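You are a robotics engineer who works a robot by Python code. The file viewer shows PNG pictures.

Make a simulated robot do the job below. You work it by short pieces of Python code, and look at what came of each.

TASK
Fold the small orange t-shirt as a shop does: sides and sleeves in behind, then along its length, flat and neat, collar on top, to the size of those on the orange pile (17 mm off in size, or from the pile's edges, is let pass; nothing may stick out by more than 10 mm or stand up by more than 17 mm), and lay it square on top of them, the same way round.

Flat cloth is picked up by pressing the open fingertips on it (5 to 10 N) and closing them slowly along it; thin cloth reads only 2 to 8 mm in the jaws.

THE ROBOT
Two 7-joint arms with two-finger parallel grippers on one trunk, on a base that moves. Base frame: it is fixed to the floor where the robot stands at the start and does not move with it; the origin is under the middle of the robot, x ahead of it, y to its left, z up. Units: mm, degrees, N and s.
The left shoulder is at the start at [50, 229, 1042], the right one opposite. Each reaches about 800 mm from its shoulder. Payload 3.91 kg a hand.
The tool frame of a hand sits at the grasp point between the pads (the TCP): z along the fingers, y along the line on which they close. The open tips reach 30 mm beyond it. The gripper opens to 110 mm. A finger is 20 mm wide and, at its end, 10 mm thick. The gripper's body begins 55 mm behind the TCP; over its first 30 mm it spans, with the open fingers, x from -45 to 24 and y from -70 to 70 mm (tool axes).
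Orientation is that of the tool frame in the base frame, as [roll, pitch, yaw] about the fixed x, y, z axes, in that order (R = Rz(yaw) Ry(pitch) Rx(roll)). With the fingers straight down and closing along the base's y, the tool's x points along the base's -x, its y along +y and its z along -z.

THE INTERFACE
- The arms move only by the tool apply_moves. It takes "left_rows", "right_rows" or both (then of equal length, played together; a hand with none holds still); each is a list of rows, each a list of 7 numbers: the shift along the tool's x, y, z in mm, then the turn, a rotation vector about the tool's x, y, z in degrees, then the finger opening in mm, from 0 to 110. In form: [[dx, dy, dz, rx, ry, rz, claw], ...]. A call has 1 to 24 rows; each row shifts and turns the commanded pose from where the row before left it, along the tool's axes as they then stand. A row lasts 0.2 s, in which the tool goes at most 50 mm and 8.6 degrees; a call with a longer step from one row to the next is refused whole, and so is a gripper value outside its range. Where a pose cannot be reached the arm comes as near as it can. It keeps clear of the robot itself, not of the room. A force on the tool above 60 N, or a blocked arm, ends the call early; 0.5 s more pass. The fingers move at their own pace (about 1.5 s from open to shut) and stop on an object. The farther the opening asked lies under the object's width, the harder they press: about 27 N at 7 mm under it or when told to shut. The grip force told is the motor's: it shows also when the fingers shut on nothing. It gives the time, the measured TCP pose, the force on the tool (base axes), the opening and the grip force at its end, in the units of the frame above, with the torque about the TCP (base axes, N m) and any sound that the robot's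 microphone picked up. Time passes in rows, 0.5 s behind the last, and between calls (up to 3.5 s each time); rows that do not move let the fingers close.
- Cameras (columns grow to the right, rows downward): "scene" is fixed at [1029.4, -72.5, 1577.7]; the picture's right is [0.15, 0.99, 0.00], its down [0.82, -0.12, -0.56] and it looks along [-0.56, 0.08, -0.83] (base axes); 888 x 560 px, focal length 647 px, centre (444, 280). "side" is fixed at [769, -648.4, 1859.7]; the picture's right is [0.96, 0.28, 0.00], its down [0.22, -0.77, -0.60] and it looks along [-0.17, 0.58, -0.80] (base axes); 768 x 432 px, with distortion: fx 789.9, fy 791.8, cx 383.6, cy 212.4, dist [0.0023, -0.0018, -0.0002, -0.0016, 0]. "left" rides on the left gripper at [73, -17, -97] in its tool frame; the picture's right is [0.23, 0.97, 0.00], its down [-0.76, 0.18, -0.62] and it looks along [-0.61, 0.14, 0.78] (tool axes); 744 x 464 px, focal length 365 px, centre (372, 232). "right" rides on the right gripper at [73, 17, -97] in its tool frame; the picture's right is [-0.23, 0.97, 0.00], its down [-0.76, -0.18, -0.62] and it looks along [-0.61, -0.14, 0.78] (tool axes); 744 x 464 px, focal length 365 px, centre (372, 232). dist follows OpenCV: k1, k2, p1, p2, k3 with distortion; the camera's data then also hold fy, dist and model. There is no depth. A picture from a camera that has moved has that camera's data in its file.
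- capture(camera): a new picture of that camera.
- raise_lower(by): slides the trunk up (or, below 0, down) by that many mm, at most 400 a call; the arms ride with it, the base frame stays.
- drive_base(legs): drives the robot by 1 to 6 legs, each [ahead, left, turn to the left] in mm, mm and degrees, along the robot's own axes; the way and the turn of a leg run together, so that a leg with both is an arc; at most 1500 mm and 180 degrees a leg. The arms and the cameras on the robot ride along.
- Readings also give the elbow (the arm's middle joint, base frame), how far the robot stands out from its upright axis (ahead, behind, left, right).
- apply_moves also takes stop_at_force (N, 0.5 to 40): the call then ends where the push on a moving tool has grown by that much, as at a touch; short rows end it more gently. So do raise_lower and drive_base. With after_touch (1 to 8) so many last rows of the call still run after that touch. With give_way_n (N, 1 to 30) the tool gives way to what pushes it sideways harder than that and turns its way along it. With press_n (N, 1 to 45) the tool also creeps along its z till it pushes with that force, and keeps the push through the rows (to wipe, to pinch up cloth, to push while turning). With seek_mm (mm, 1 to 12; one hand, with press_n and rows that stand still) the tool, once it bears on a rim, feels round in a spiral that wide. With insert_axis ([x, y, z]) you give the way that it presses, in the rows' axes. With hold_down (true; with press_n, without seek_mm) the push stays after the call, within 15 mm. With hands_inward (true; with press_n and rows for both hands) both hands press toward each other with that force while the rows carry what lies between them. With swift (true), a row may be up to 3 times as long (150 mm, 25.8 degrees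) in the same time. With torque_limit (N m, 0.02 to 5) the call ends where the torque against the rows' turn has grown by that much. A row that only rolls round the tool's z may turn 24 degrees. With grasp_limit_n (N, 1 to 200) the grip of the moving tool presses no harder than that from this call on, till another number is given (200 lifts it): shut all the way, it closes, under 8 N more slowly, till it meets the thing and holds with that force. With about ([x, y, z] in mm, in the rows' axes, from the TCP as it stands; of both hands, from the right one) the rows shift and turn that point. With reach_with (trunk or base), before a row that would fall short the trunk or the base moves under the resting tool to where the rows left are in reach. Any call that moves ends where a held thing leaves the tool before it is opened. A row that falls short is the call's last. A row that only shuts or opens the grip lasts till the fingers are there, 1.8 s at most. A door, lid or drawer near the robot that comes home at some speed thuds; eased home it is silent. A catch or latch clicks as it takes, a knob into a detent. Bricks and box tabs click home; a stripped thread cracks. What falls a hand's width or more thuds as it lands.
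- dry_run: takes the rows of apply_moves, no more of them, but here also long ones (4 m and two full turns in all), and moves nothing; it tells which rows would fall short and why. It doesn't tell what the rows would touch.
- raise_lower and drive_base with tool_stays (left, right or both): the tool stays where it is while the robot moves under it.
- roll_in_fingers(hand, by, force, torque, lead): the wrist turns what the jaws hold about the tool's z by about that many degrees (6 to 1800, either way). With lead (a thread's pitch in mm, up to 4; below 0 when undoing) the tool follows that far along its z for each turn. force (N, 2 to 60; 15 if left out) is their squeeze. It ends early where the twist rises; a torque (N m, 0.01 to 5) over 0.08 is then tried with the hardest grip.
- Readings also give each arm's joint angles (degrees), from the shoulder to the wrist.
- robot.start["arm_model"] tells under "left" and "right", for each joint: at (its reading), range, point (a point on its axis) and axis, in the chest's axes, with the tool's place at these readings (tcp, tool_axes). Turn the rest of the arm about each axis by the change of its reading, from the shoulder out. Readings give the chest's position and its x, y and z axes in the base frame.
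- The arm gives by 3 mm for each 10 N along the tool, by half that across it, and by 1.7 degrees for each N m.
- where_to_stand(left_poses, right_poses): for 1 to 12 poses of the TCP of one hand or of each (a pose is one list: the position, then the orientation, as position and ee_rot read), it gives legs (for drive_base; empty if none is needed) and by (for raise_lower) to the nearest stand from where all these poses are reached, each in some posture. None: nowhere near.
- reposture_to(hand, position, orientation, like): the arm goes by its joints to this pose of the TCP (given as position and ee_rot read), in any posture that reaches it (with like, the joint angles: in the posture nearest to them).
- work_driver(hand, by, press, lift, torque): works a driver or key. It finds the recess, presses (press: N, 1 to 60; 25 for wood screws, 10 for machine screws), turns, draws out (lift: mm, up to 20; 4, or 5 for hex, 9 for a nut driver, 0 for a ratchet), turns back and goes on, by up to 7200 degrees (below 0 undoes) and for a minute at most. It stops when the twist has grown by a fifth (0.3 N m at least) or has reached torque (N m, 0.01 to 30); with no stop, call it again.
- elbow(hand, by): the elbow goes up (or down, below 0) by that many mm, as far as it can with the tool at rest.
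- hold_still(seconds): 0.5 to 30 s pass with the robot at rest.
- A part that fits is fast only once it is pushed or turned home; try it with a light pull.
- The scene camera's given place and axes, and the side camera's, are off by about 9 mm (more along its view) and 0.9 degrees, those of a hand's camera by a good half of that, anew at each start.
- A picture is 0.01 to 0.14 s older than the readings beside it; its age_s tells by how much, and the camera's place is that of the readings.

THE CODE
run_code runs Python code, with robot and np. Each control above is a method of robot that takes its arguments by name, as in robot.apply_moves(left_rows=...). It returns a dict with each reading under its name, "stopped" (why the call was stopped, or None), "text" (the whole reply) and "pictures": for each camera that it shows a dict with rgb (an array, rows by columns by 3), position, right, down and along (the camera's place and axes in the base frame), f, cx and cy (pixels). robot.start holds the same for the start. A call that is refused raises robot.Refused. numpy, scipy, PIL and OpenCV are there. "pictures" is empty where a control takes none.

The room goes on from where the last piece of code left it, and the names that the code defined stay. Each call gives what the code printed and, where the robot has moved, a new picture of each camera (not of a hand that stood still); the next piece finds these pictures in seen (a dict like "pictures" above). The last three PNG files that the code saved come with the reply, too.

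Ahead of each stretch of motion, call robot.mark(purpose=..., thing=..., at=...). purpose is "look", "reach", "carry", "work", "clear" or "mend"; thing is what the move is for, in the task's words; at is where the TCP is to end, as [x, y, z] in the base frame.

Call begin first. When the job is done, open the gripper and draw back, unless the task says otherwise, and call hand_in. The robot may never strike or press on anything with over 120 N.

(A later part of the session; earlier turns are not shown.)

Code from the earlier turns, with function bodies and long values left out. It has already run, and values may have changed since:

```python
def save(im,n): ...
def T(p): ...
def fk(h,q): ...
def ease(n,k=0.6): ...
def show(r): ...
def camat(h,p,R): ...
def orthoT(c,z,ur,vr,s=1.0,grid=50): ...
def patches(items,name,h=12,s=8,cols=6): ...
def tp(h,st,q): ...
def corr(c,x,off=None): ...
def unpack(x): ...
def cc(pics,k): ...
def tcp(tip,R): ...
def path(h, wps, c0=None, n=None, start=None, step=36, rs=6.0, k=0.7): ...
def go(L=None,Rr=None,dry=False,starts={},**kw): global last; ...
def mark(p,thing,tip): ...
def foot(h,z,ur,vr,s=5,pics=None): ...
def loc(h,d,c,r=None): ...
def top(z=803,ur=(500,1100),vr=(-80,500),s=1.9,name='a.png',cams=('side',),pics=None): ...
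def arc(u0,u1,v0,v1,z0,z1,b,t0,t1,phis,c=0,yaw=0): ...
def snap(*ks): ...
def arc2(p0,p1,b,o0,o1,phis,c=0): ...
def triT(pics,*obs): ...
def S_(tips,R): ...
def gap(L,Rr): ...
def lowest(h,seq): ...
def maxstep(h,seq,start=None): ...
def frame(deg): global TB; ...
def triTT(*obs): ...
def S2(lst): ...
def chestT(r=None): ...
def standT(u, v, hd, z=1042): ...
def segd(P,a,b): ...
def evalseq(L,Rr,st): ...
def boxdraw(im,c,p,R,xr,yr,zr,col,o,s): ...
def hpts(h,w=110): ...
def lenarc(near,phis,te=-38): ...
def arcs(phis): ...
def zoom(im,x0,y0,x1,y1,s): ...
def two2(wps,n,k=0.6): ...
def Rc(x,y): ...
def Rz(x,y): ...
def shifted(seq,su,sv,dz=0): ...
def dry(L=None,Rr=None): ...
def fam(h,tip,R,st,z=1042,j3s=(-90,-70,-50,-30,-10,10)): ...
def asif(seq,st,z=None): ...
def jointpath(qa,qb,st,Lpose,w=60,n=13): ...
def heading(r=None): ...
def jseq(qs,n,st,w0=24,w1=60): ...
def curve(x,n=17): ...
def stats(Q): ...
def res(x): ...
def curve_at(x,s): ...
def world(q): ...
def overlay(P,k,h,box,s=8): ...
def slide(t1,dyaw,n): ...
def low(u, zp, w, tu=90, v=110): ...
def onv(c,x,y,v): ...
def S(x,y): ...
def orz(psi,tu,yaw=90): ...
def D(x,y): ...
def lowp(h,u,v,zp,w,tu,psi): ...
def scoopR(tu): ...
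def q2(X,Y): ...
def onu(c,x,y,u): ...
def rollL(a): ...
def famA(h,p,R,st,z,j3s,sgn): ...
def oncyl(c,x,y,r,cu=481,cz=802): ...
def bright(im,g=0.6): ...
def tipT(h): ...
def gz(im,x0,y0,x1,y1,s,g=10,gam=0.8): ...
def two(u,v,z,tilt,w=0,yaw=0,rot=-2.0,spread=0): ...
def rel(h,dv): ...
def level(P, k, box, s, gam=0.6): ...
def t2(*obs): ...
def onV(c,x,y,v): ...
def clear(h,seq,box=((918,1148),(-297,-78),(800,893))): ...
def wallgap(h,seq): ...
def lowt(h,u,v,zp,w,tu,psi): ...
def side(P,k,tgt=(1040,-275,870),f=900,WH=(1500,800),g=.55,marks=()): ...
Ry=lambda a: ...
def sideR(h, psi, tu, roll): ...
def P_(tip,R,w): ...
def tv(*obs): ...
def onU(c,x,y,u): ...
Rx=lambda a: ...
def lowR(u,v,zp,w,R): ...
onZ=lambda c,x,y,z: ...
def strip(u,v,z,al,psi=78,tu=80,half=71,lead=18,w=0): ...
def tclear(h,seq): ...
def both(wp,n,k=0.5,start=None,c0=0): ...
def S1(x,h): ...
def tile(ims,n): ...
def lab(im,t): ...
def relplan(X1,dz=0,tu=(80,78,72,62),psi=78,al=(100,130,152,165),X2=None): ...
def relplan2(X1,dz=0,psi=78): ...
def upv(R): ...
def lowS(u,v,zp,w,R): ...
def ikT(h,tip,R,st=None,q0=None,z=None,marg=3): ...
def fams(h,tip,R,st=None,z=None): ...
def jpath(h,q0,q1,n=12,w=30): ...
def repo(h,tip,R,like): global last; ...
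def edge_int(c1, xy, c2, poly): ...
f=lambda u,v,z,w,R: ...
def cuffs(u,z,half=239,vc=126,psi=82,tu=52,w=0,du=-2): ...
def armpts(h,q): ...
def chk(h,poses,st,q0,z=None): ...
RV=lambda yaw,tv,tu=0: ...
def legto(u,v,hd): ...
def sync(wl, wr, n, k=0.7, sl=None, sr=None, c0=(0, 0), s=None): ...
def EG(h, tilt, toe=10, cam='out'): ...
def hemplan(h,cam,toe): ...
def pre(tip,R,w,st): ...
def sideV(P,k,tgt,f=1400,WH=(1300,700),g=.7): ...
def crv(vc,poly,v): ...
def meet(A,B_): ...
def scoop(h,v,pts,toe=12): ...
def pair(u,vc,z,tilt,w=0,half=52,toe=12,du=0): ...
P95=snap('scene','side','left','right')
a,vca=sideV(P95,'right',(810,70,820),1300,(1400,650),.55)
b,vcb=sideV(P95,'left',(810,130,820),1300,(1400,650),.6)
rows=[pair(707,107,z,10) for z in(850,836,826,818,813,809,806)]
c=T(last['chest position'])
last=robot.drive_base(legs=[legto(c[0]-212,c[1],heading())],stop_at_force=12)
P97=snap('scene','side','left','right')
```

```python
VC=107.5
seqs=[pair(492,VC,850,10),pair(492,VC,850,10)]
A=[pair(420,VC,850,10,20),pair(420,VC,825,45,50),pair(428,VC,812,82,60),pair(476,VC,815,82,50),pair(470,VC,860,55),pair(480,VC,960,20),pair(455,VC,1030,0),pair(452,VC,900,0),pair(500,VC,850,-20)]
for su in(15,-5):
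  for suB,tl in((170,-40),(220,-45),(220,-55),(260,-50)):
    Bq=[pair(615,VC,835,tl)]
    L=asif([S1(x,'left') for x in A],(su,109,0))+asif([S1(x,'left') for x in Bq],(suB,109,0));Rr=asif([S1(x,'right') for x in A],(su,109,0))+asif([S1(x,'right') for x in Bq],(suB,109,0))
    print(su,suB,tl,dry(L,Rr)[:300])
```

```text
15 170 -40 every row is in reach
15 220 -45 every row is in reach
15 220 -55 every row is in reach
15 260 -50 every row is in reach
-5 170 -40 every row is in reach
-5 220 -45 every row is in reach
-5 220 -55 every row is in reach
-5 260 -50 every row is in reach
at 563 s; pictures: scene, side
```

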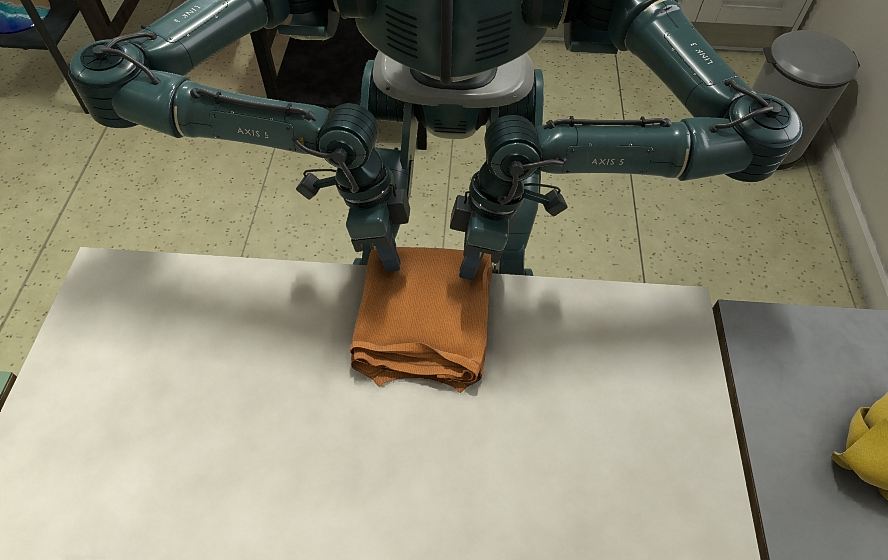

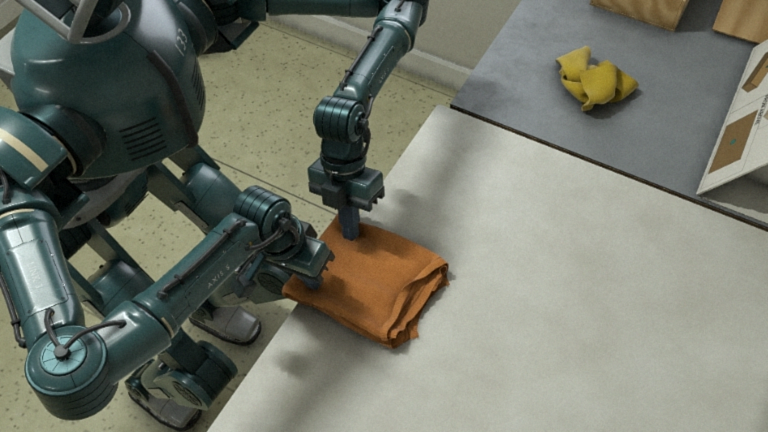

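```python
rows=[pair(493,VC,z,t,w) for z,t,w in((820,10,0),(834,11,0),(848,13,8),(856,15,18))]
mark('reach','fold end of the small orange t-shirt',(474,VC,812))
go([S1(x,'left') for x in rows],[S1(x,'right') for x in rows])
last=robot.drive_base(legs=[legto(10,109,0)])
wp=[pair(418,VC,828,46,48,54),pair(432,VC,814,84,60,55)]
L,Rr=both(wp,14,k=.5,c0=18)
go(L,Rr)
P98=snap('scene','side','left','right')
a,vca=sideV(P98,'right',(470,70,810),800,(1100,600),.6);b,vcb=sideV(P98,'left',(470,150,810),800,(1100,600),.6);save(np.vstack([a,b]),'a.png')
save(orthoT(cc(P98,'scene'),812,(420,700),(-20,230),4,10),'b.png')
```

```text
t 564.9 stopped None
left tip [492.7 159.2 855.1] z [ 0.25 -0.21 -0.95] y [0.97 0.   0.26] F [-0.2 -0.3  0.1] w 18.4 g 0.0 q [88.3, 35.0, -83.9, 122.4, 77.7, -82.2, -4.2]
right tip [493.4  55.5 855.7] z [ 0.25  0.21 -0.95] y [-0.97 -0.   -0.26] F [-0.2  0.1  0. ] w 17.7 g 0.1 q [94.3, 37.1, -90.0, 123.3, 80.3, -77.4, -3.6]
chest [  89.5  109.3 1041.7]
  > left joints allow a turn about the tool's z of: [170.0, -190.0]
  > right joints allow a turn about the tool's z of: [190.0, -170.0]
t 570.4 stopped None
left tip [432.8 162.4 814. ] z [ 0.97 -0.21 -0.1 ] y [0.1  0.   0.99] F [-0.   0.1  0.5] w 59.6 g 0.0 q [69.5, 29.2, -122.1, 131.0, -33.9, -99.2, 19.1]
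right tip [433.2  52.5 814.2] z [ 0.97  0.21 -0.1 ] y [-0.1   0.   -0.99] F [-0.6  0.2  0.2] w 59.8 g 0.0 q [71.0, 29.0, -123.8, 131.2, -33.4, -100.0, 20.7]
chest [  11.7  109.  1042.3]
  > left joints allow a turn about the tool's z of: [220.0, -200.0]
  > right joints allow a turn about the tool's z of: [210.0, -220.0]
at 570 s; pictures: scene, right, left, side, a.png, b.png
```

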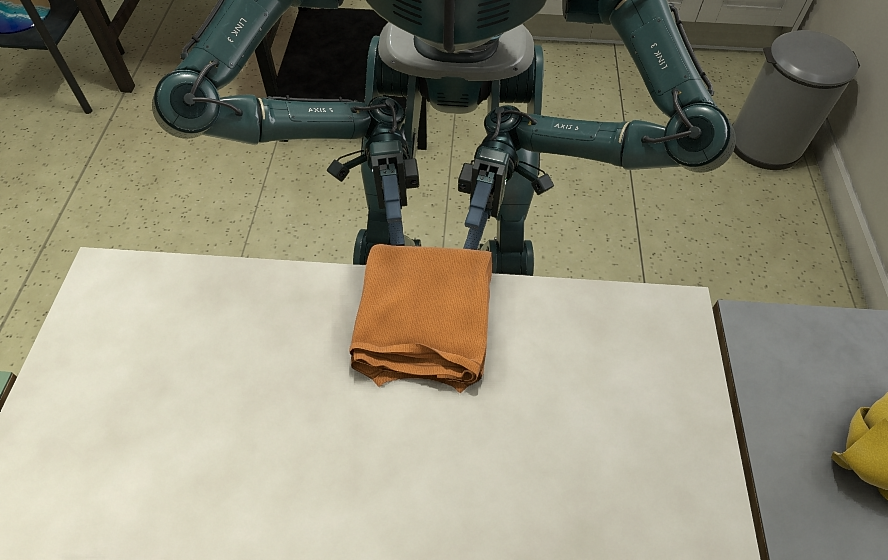

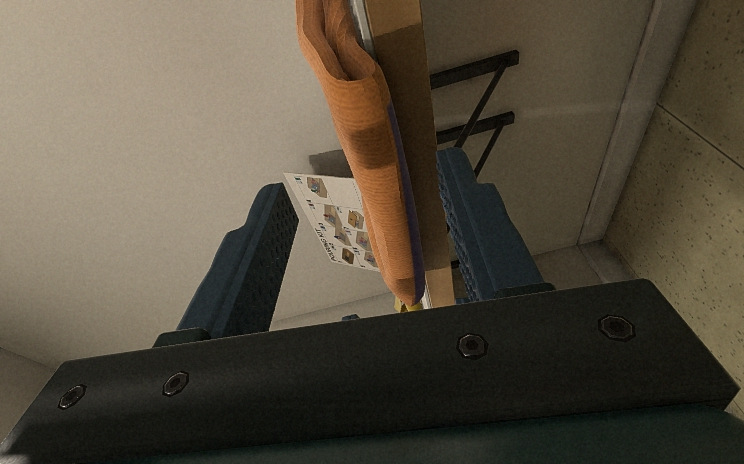

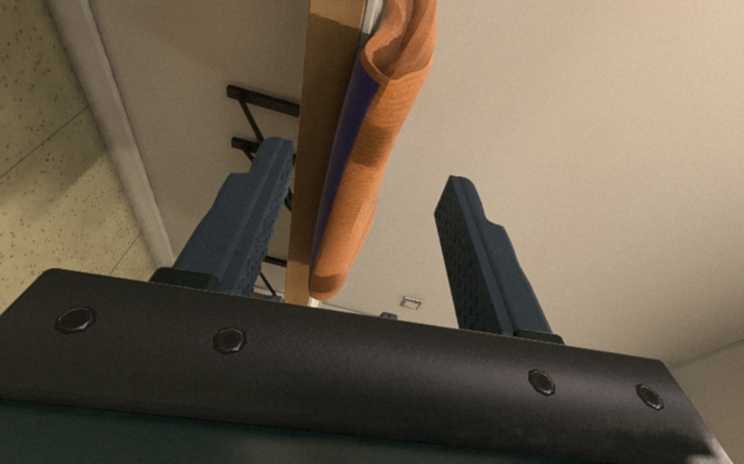

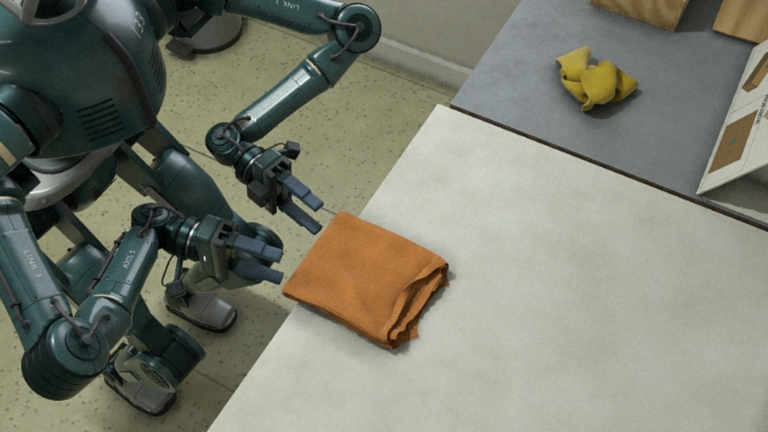

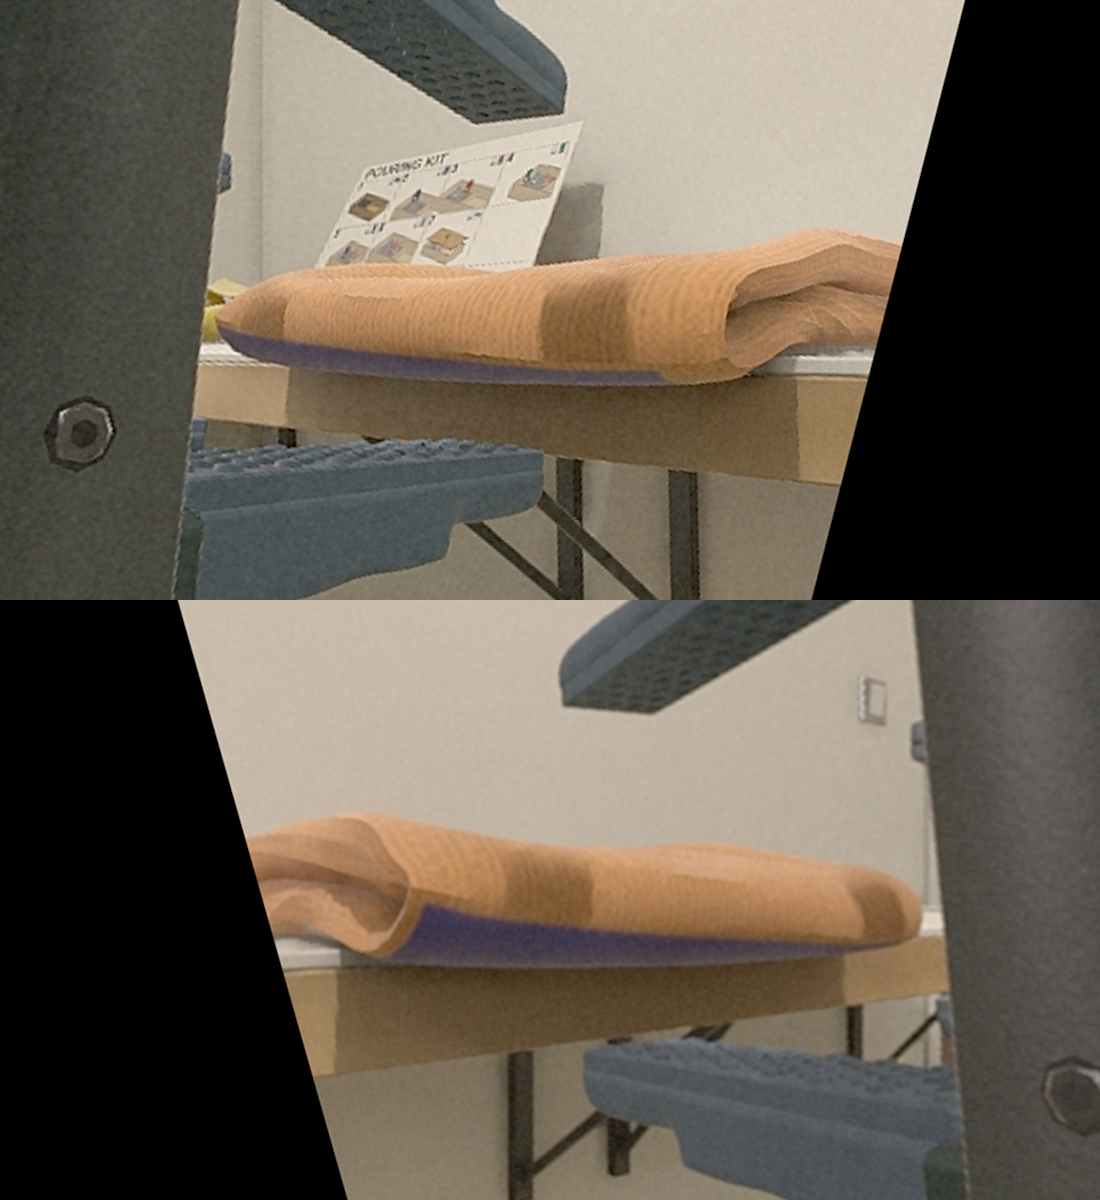

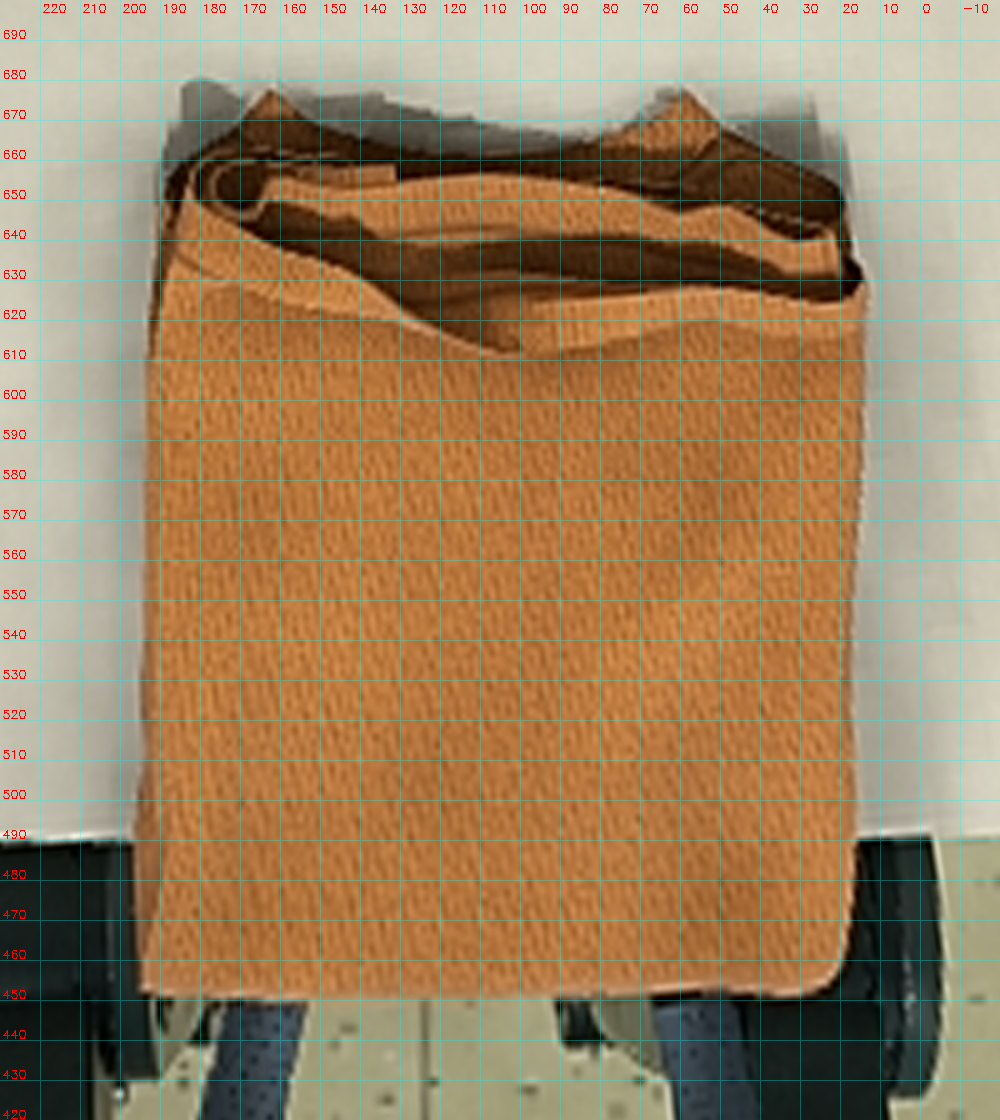

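```python
VC=106.5
rows=[pair(u,VC,z,t,w,55) for u,z,t,w in((442,813,85,56),(456,812,86,52),(469,811,87,48),(476,810,87,44),(477,809,87,34),(477,809,87,24),(477,809,87,14),(477,809,87,4),(477,809,87,0),(477,809,87,0),(477,809,87,0),(476,814,84,0),(474,824,78,0))]
L=[S1(x,'left') for x in rows];Rr=[S1(x,'right') for x in rows]
print(tclear('left',L))
go(L,Rr)
P99=snap('scene','side','left','right')
a,vca=sideV(P99,'right',(480,70,820),800,(1100,600),.6);b,vcb=sideV(P99,'left',(480,150,820),800,(1100,600),.6);save(np.vstack([a,b]),'a.png')
save(orthoT(cc(P99,'scene'),818,(420,700),(-20,230),4,10),'b.png')
```

```text
[39. 25. 11.  4.  3.  3.  2.  3.  2.  2.  2.  4. 14.]
t 574.6 stopped None
left tip [473.6 161.5 824.6] z [ 0.96 -0.2  -0.2 ] y [ 0.21 -0.    0.98] F [ 0.2 -0.1  0.3] w 8.5 g 18.2 q [73.0, 32.6, -113.6, 129.7, -20.9, -89.2, 16.8]
right tip [473.5  51.5 824.6] z [ 0.95  0.21 -0.21] y [-0.21 -0.01 -0.98] F [-0.4  0.3 -0.3] w 8.3 g 15.6 q [74.5, 33.5, -115.1, 130.4, -20.5, -88.7, 17.9]
chest [  11.6  108.9 1041.6]
  > left joints allow a turn about the tool's z of: [230.0, -230.0]
  > right joints allow a turn about the tool's z of: [230.0, -230.0]
at 575 s; pictures: scene, right, left, side, a.png, b.png
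```

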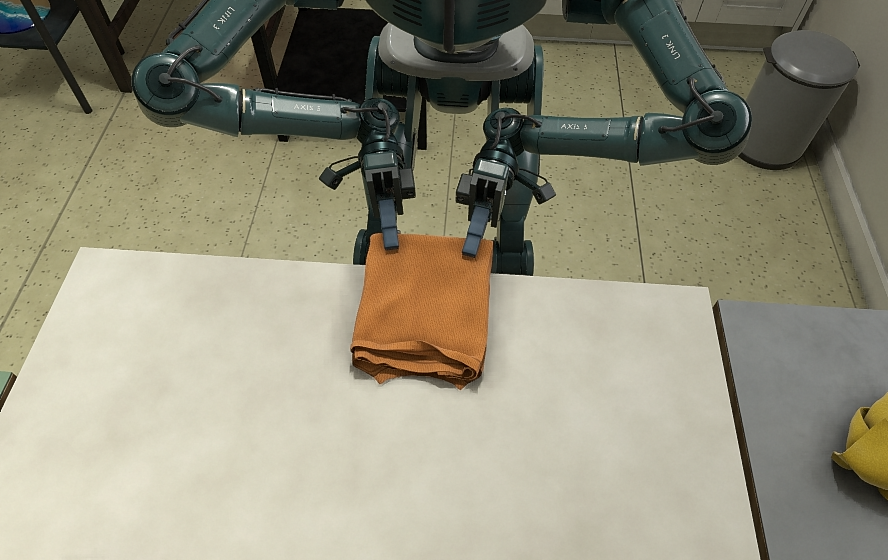

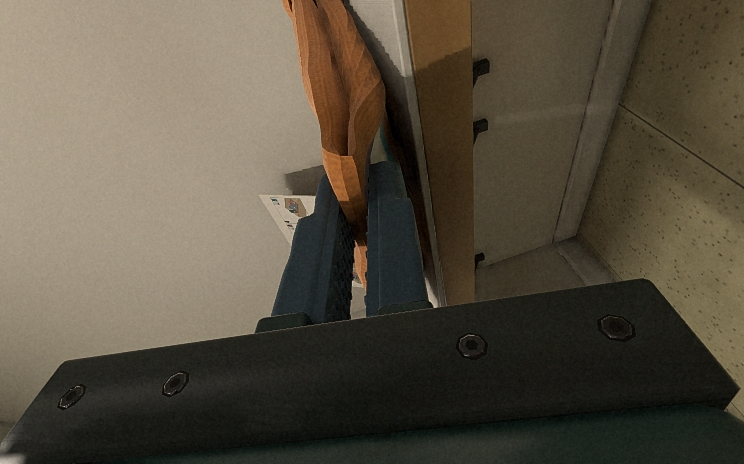

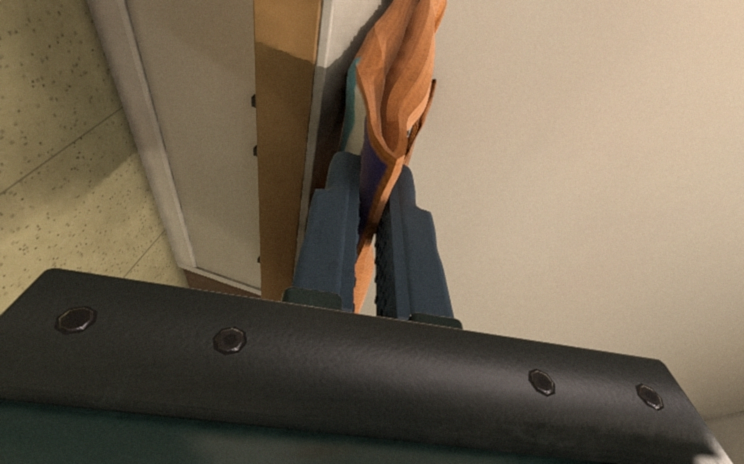

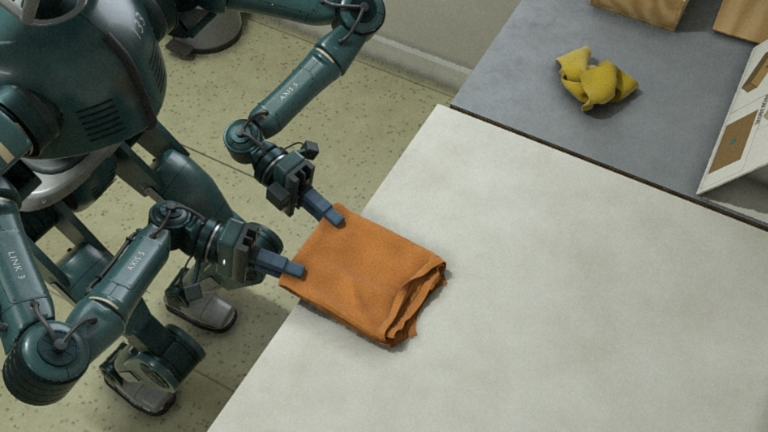

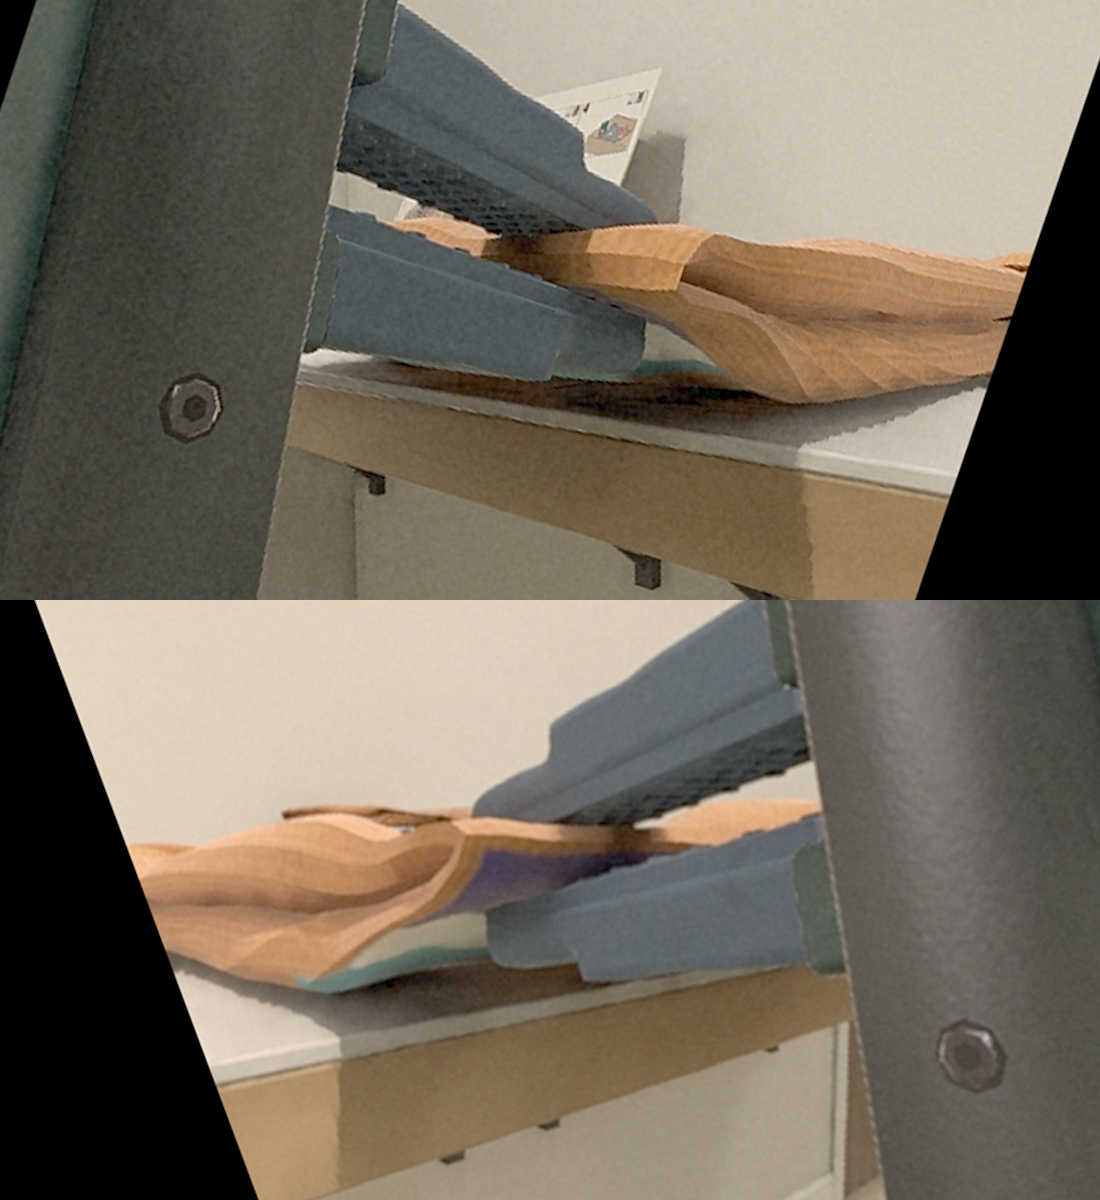

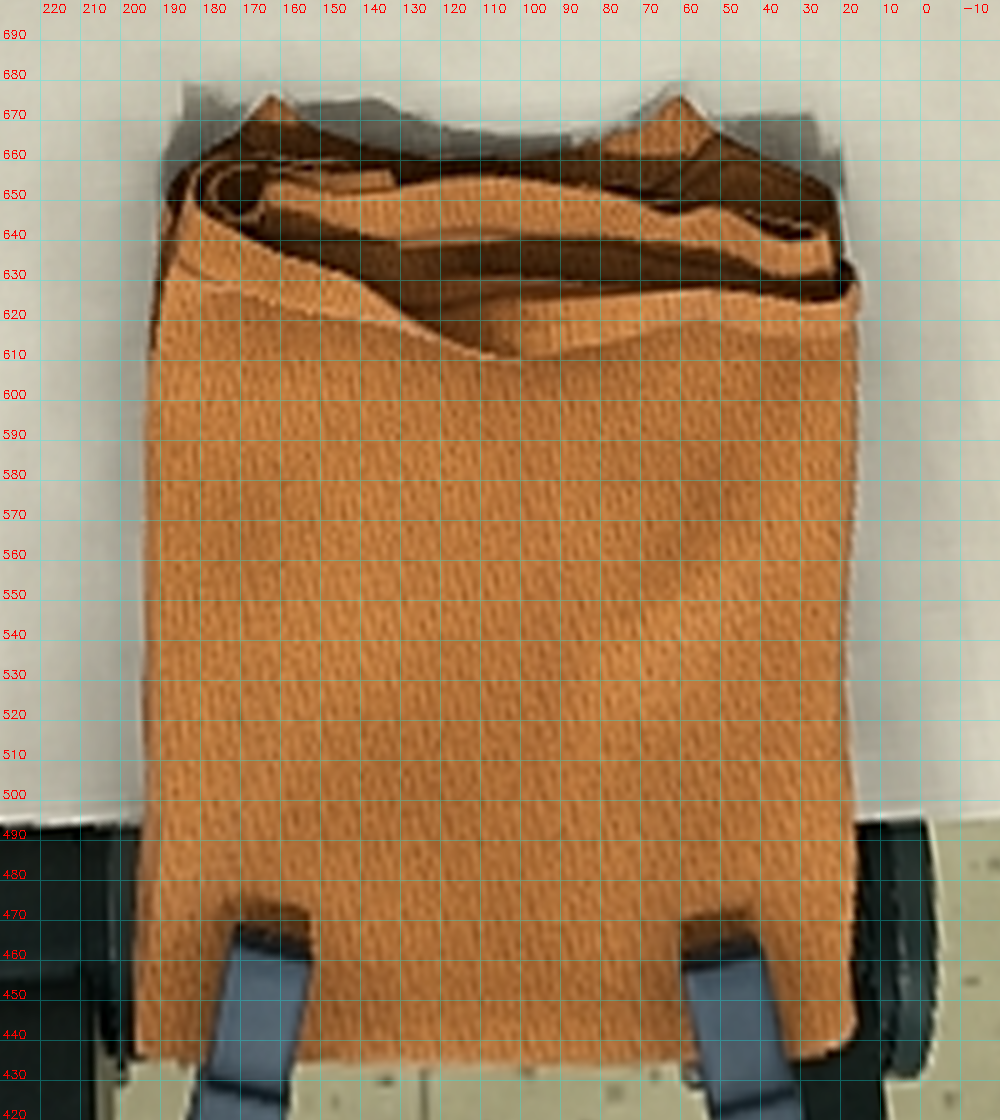

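```python
wp=[pair(u,VC,z,t,0,55) for u,z,t in((470,875,54),(466,945,27),(456,1005,8),(447,1018,2))]
L,Rr=both(wp,16,k=.7)
mark('work','small orange t-shirt, turning it face up',(612,VC,830))
go(L,Rr)
P100=snap('scene','side','left','right')
a,vca=sideV(P100,'right',(447,70,910),900,(900,800),.55);b,vcb=sideV(P100,'left',(447,150,910),900,(900,800),.55);save(np.hstack([a,b]),'a.png')
save(np.hstack([bright(zoom(P100['scene']['rgb'],330,100,530,290,4),.7),bright(zoom(P100['side']['rgb'],230,130,430,320,4),.7)]),'b.png')
```

```text
t 578.5 stopped None
left tip [ 447.6  162.5 1017.9] z [ 0.03 -0.21 -0.98] y [1.   0.   0.03] F [ 0.1 -1.6 -0.1] w 7.6 g 18.7 q [103.5, 27.6, -72.3, 94.5, 107.0, -100.1, -17.8]
right tip [ 446.4   51.  1017.7] z [ 0.03  0.21 -0.98] y [-1.    0.   -0.03] F [-1.   2.2 -0.3] w 7.8 g 14.0 q [105.3, 28.8, -74.6, 95.2, 108.4, -98.9, -18.2]
chest [  11.6  109.  1041.5]
  > left joints allow a turn about the tool's z of: [150.0, -220.0]
  > right joints allow a turn about the tool's z of: [220.0, -150.0]
at 579 s; pictures: scene, right, left, side, a.png, b.png
```

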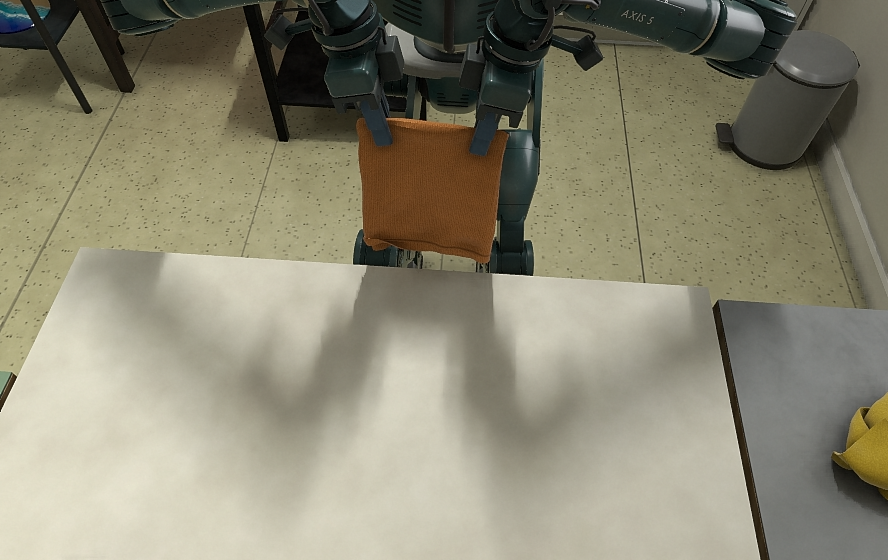

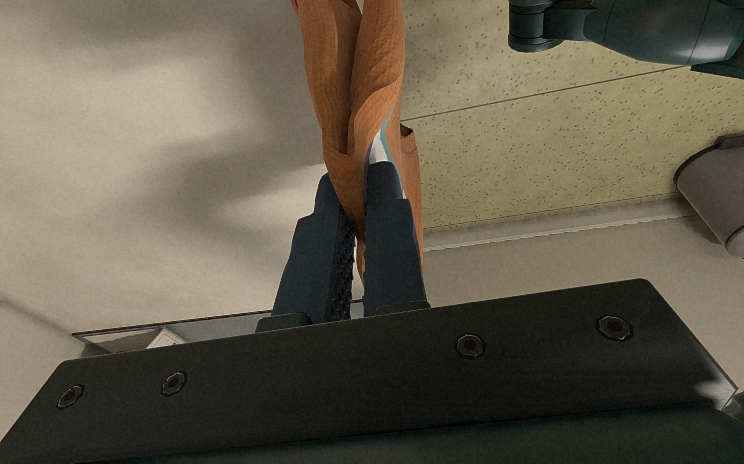

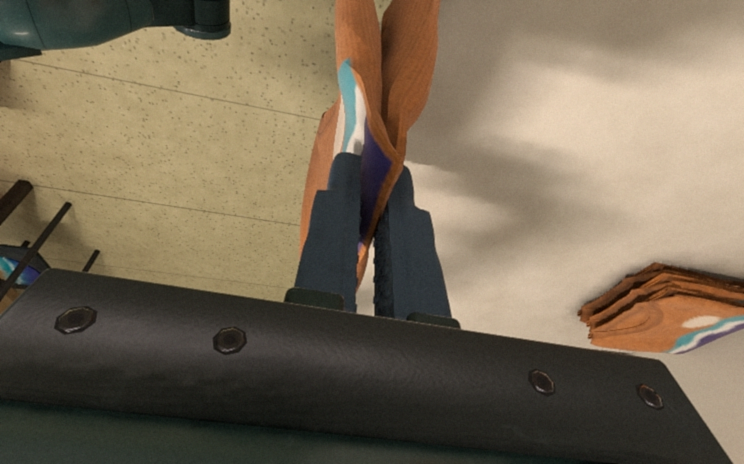

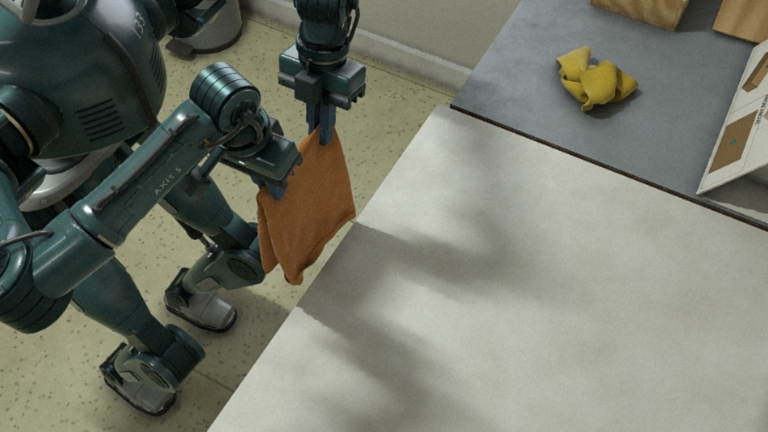

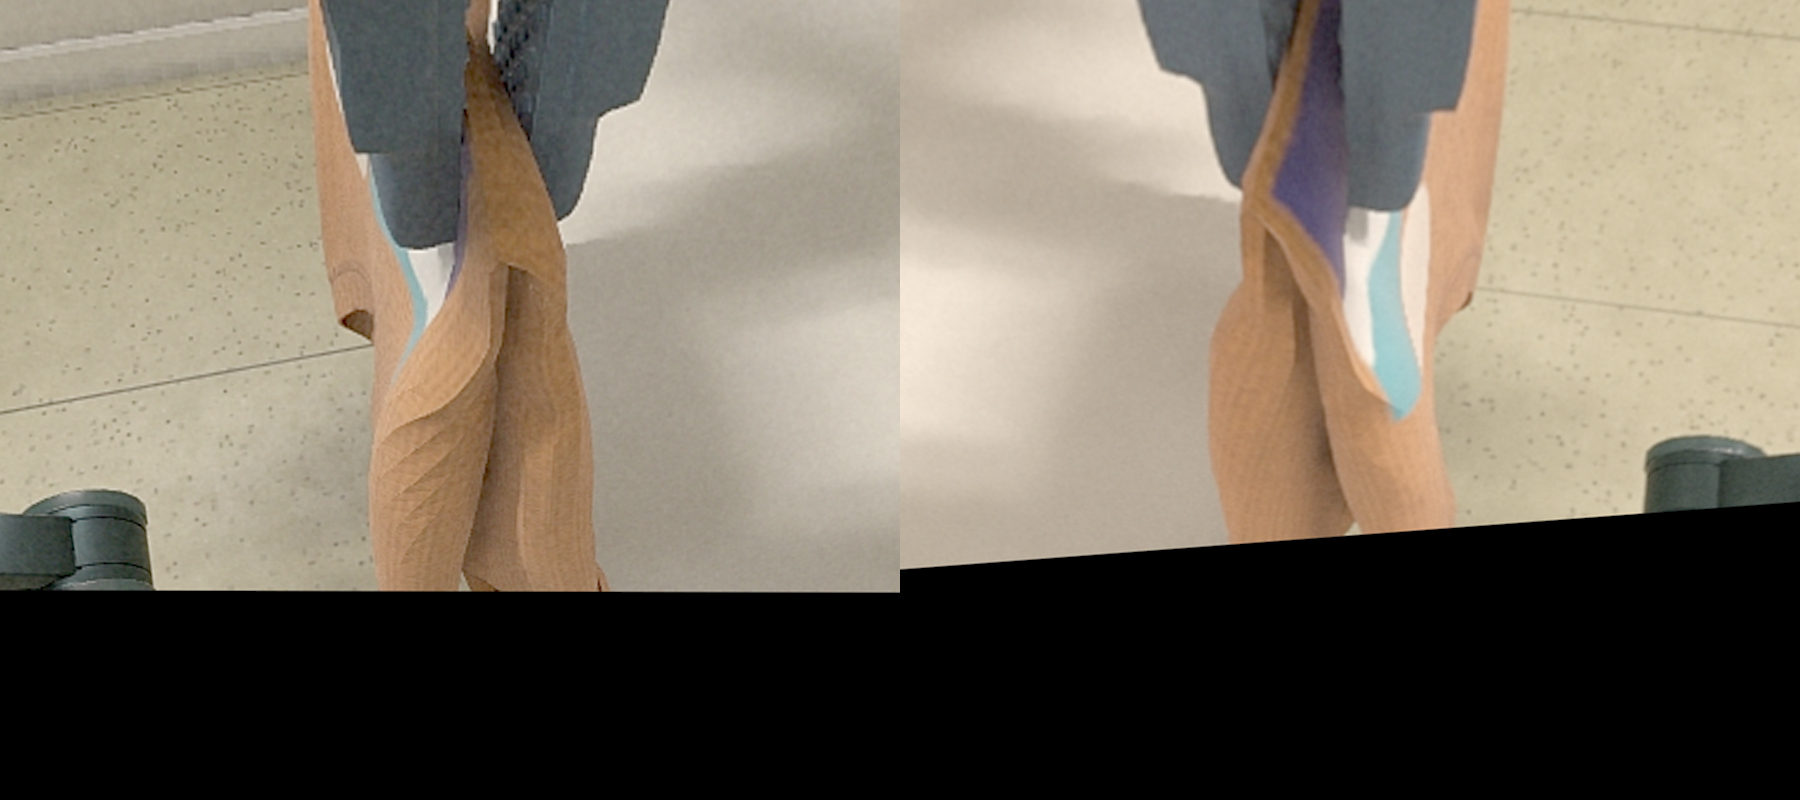

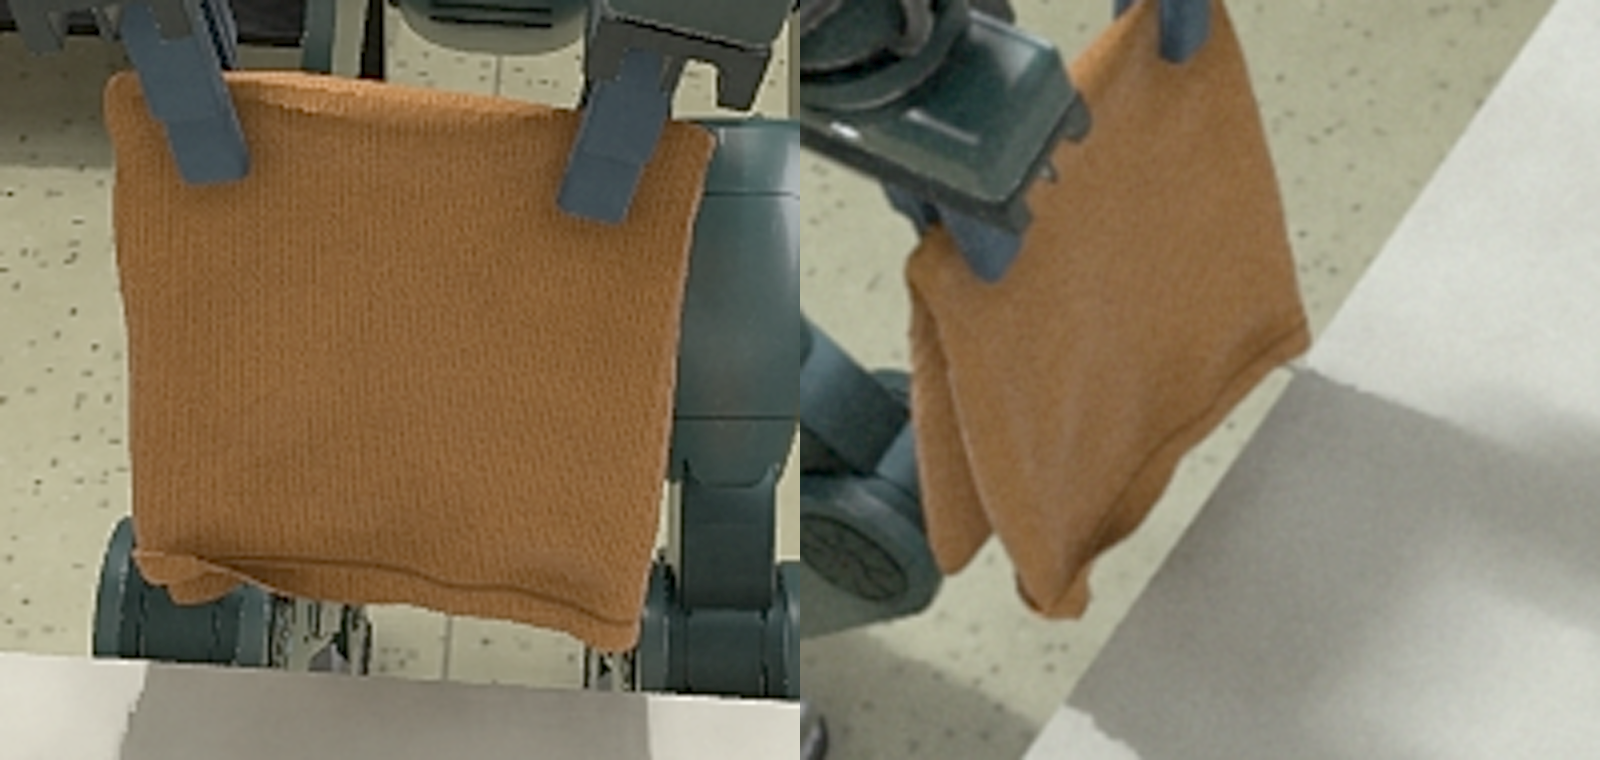

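```python
show(last) if True else None
print(last['text'])
```

```text
t 578.5 stopped None
left tip [ 447.6  162.5 1017.9] z [ 0.03 -0.21 -0.98] y [1.   0.   0.03] F [ 0.1 -1.6 -0.1] w 7.6 g 18.7 q [103.5, 27.6, -72.3, 94.5, 107.0, -100.1, -17.8]
right tip [ 446.4   51.  1017.7] z [ 0.03  0.21 -0.98] y [-1.    0.   -0.03] F [-1.   2.2 -0.3] w 7.8 g 14.0 q [105.3, 28.8, -74.6, 95.2, 108.4, -98.9, -18.2]
chest [  11.6  109.  1041.5]
  > left joints allow a turn about the tool's z of: [150.0, -220.0]
  > right joints allow a turn about the tool's z of: [220.0, -150.0]
time_s: 578.5
left_position: [473.0, 65.8, 1047.2]
left_ee_rot: [178.1, 12.4, 76.9]
left_wrist_force: [-0.3, -1.6, -0.1]
left_moment: [0.07, -0.04, 0.03]
left_gripper_width: 7.6
left_grasp_force: 18.7
left_joint angles: [103.5, 27.6, -72.3, 94.5, 107.0, -100.1, -17.8]
left_elbow: [430.1, 379.1, 1113.9]
right_position: [444.2, -55.0, 1047.0]
right_ee_rot: [-178.0, 12.0, -102.6]
right_wrist_force: [-0.5, 2.4, -0.3]
right_moment: [-0.11, -0.15, -0.04]
right_gripper_width: 7.8
right_grasp_force: 14.0
right_joint angles: [105.3, 28.8, -74.6, 95.2, 108.4, -98.9, -18.2]
right_elbow: [266.9, -319.0, 1121.0]
left joints allow a turn about the tool's z of: [150.0, -220.0]
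right joints allow a turn about the tool's z of: [220.0, -150.0]
trunk travel left (down, up): [-262.0, 241.0]
robot x, y, heading: [35.7, 103.9, -13.0]
stands out: [490.0, 300.0, 420.0, 430.0]
chest position: [35.5, 103.7, 1041.5]
chest axes: [[0.9753, -0.2208, -0.0001], [0.2208, 0.9753, -0.0001], [0.0001, 0.0, 1.0]]
at 579 s; pictures: none, as the robot has not moved
```

```python
P101=snap('scene','side','left','right')
save(bright(P101['scene']['rgb'],.8),'a.png');save(bright(P101['side']['rgb'],.8),'b.png')
save(np.vstack([bright(P101['left']['rgb'],.7),bright(P101['right']['rgb'],.7)]),'c.png')
```

```text
at 580 s; pictures: a.png, b.png, c.png
```

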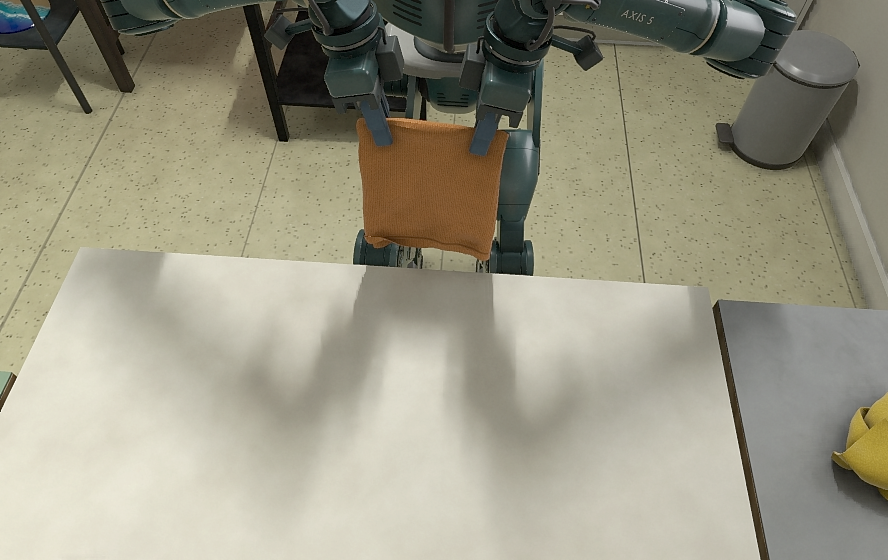

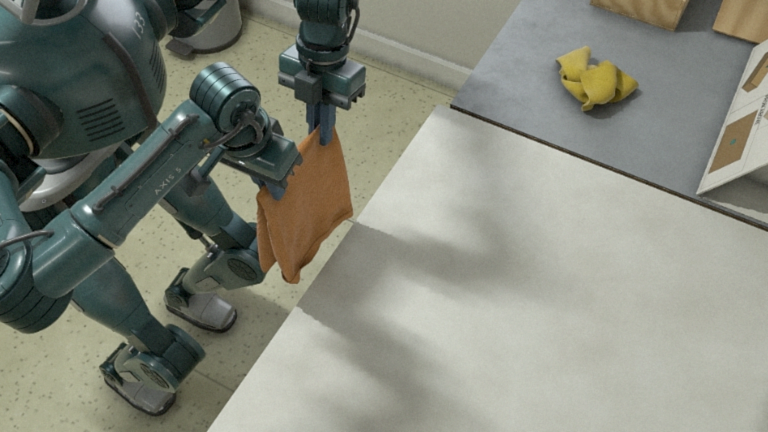

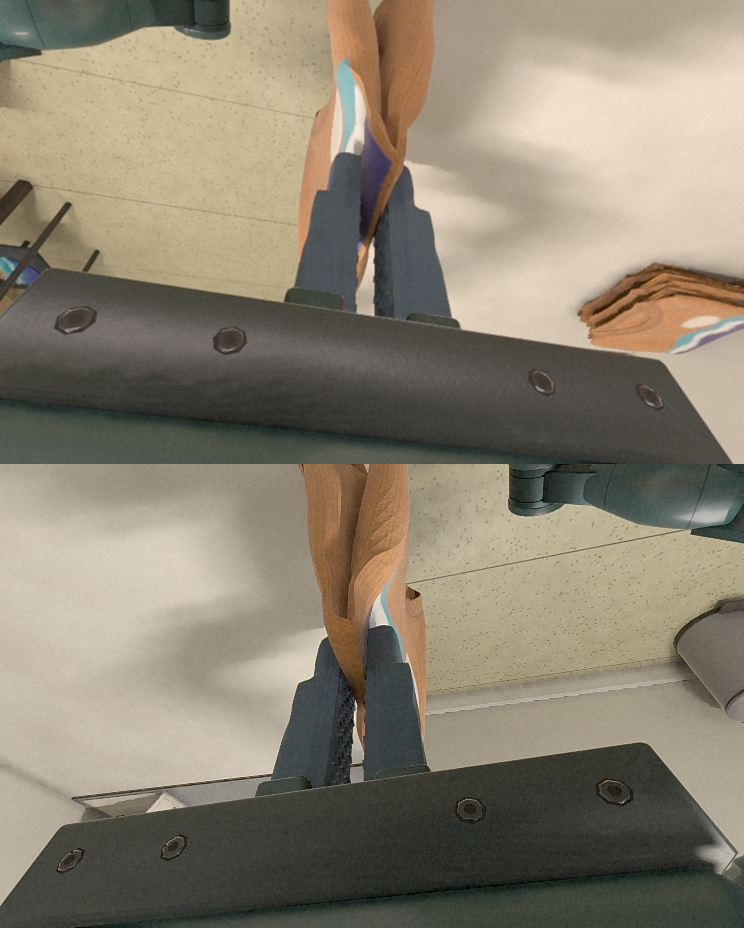

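```python
save(gz(P101['scene']['rgb'],340,100,530,280,5),'a.png');save(gz(P101['side']['rgb'],230,110,380,310,5),'b.png')
print(triT(P101,('scene',488,259),('side',352,216)))
print(triT(P101,('scene',378,247),('side',292,282)))
print(triT(P101,('scene',430,246),('side',322,243)))
```

```text
(array([479.4, 189.1, 826.1]), [2.8, 2.8])
(array([466.6,  32.6, 826.5]), [1.6, 1.6])
(array([474.7, 107.4, 845.1]), [0.3, 0.3])
at 580 s; pictures: a.png, b.png
```

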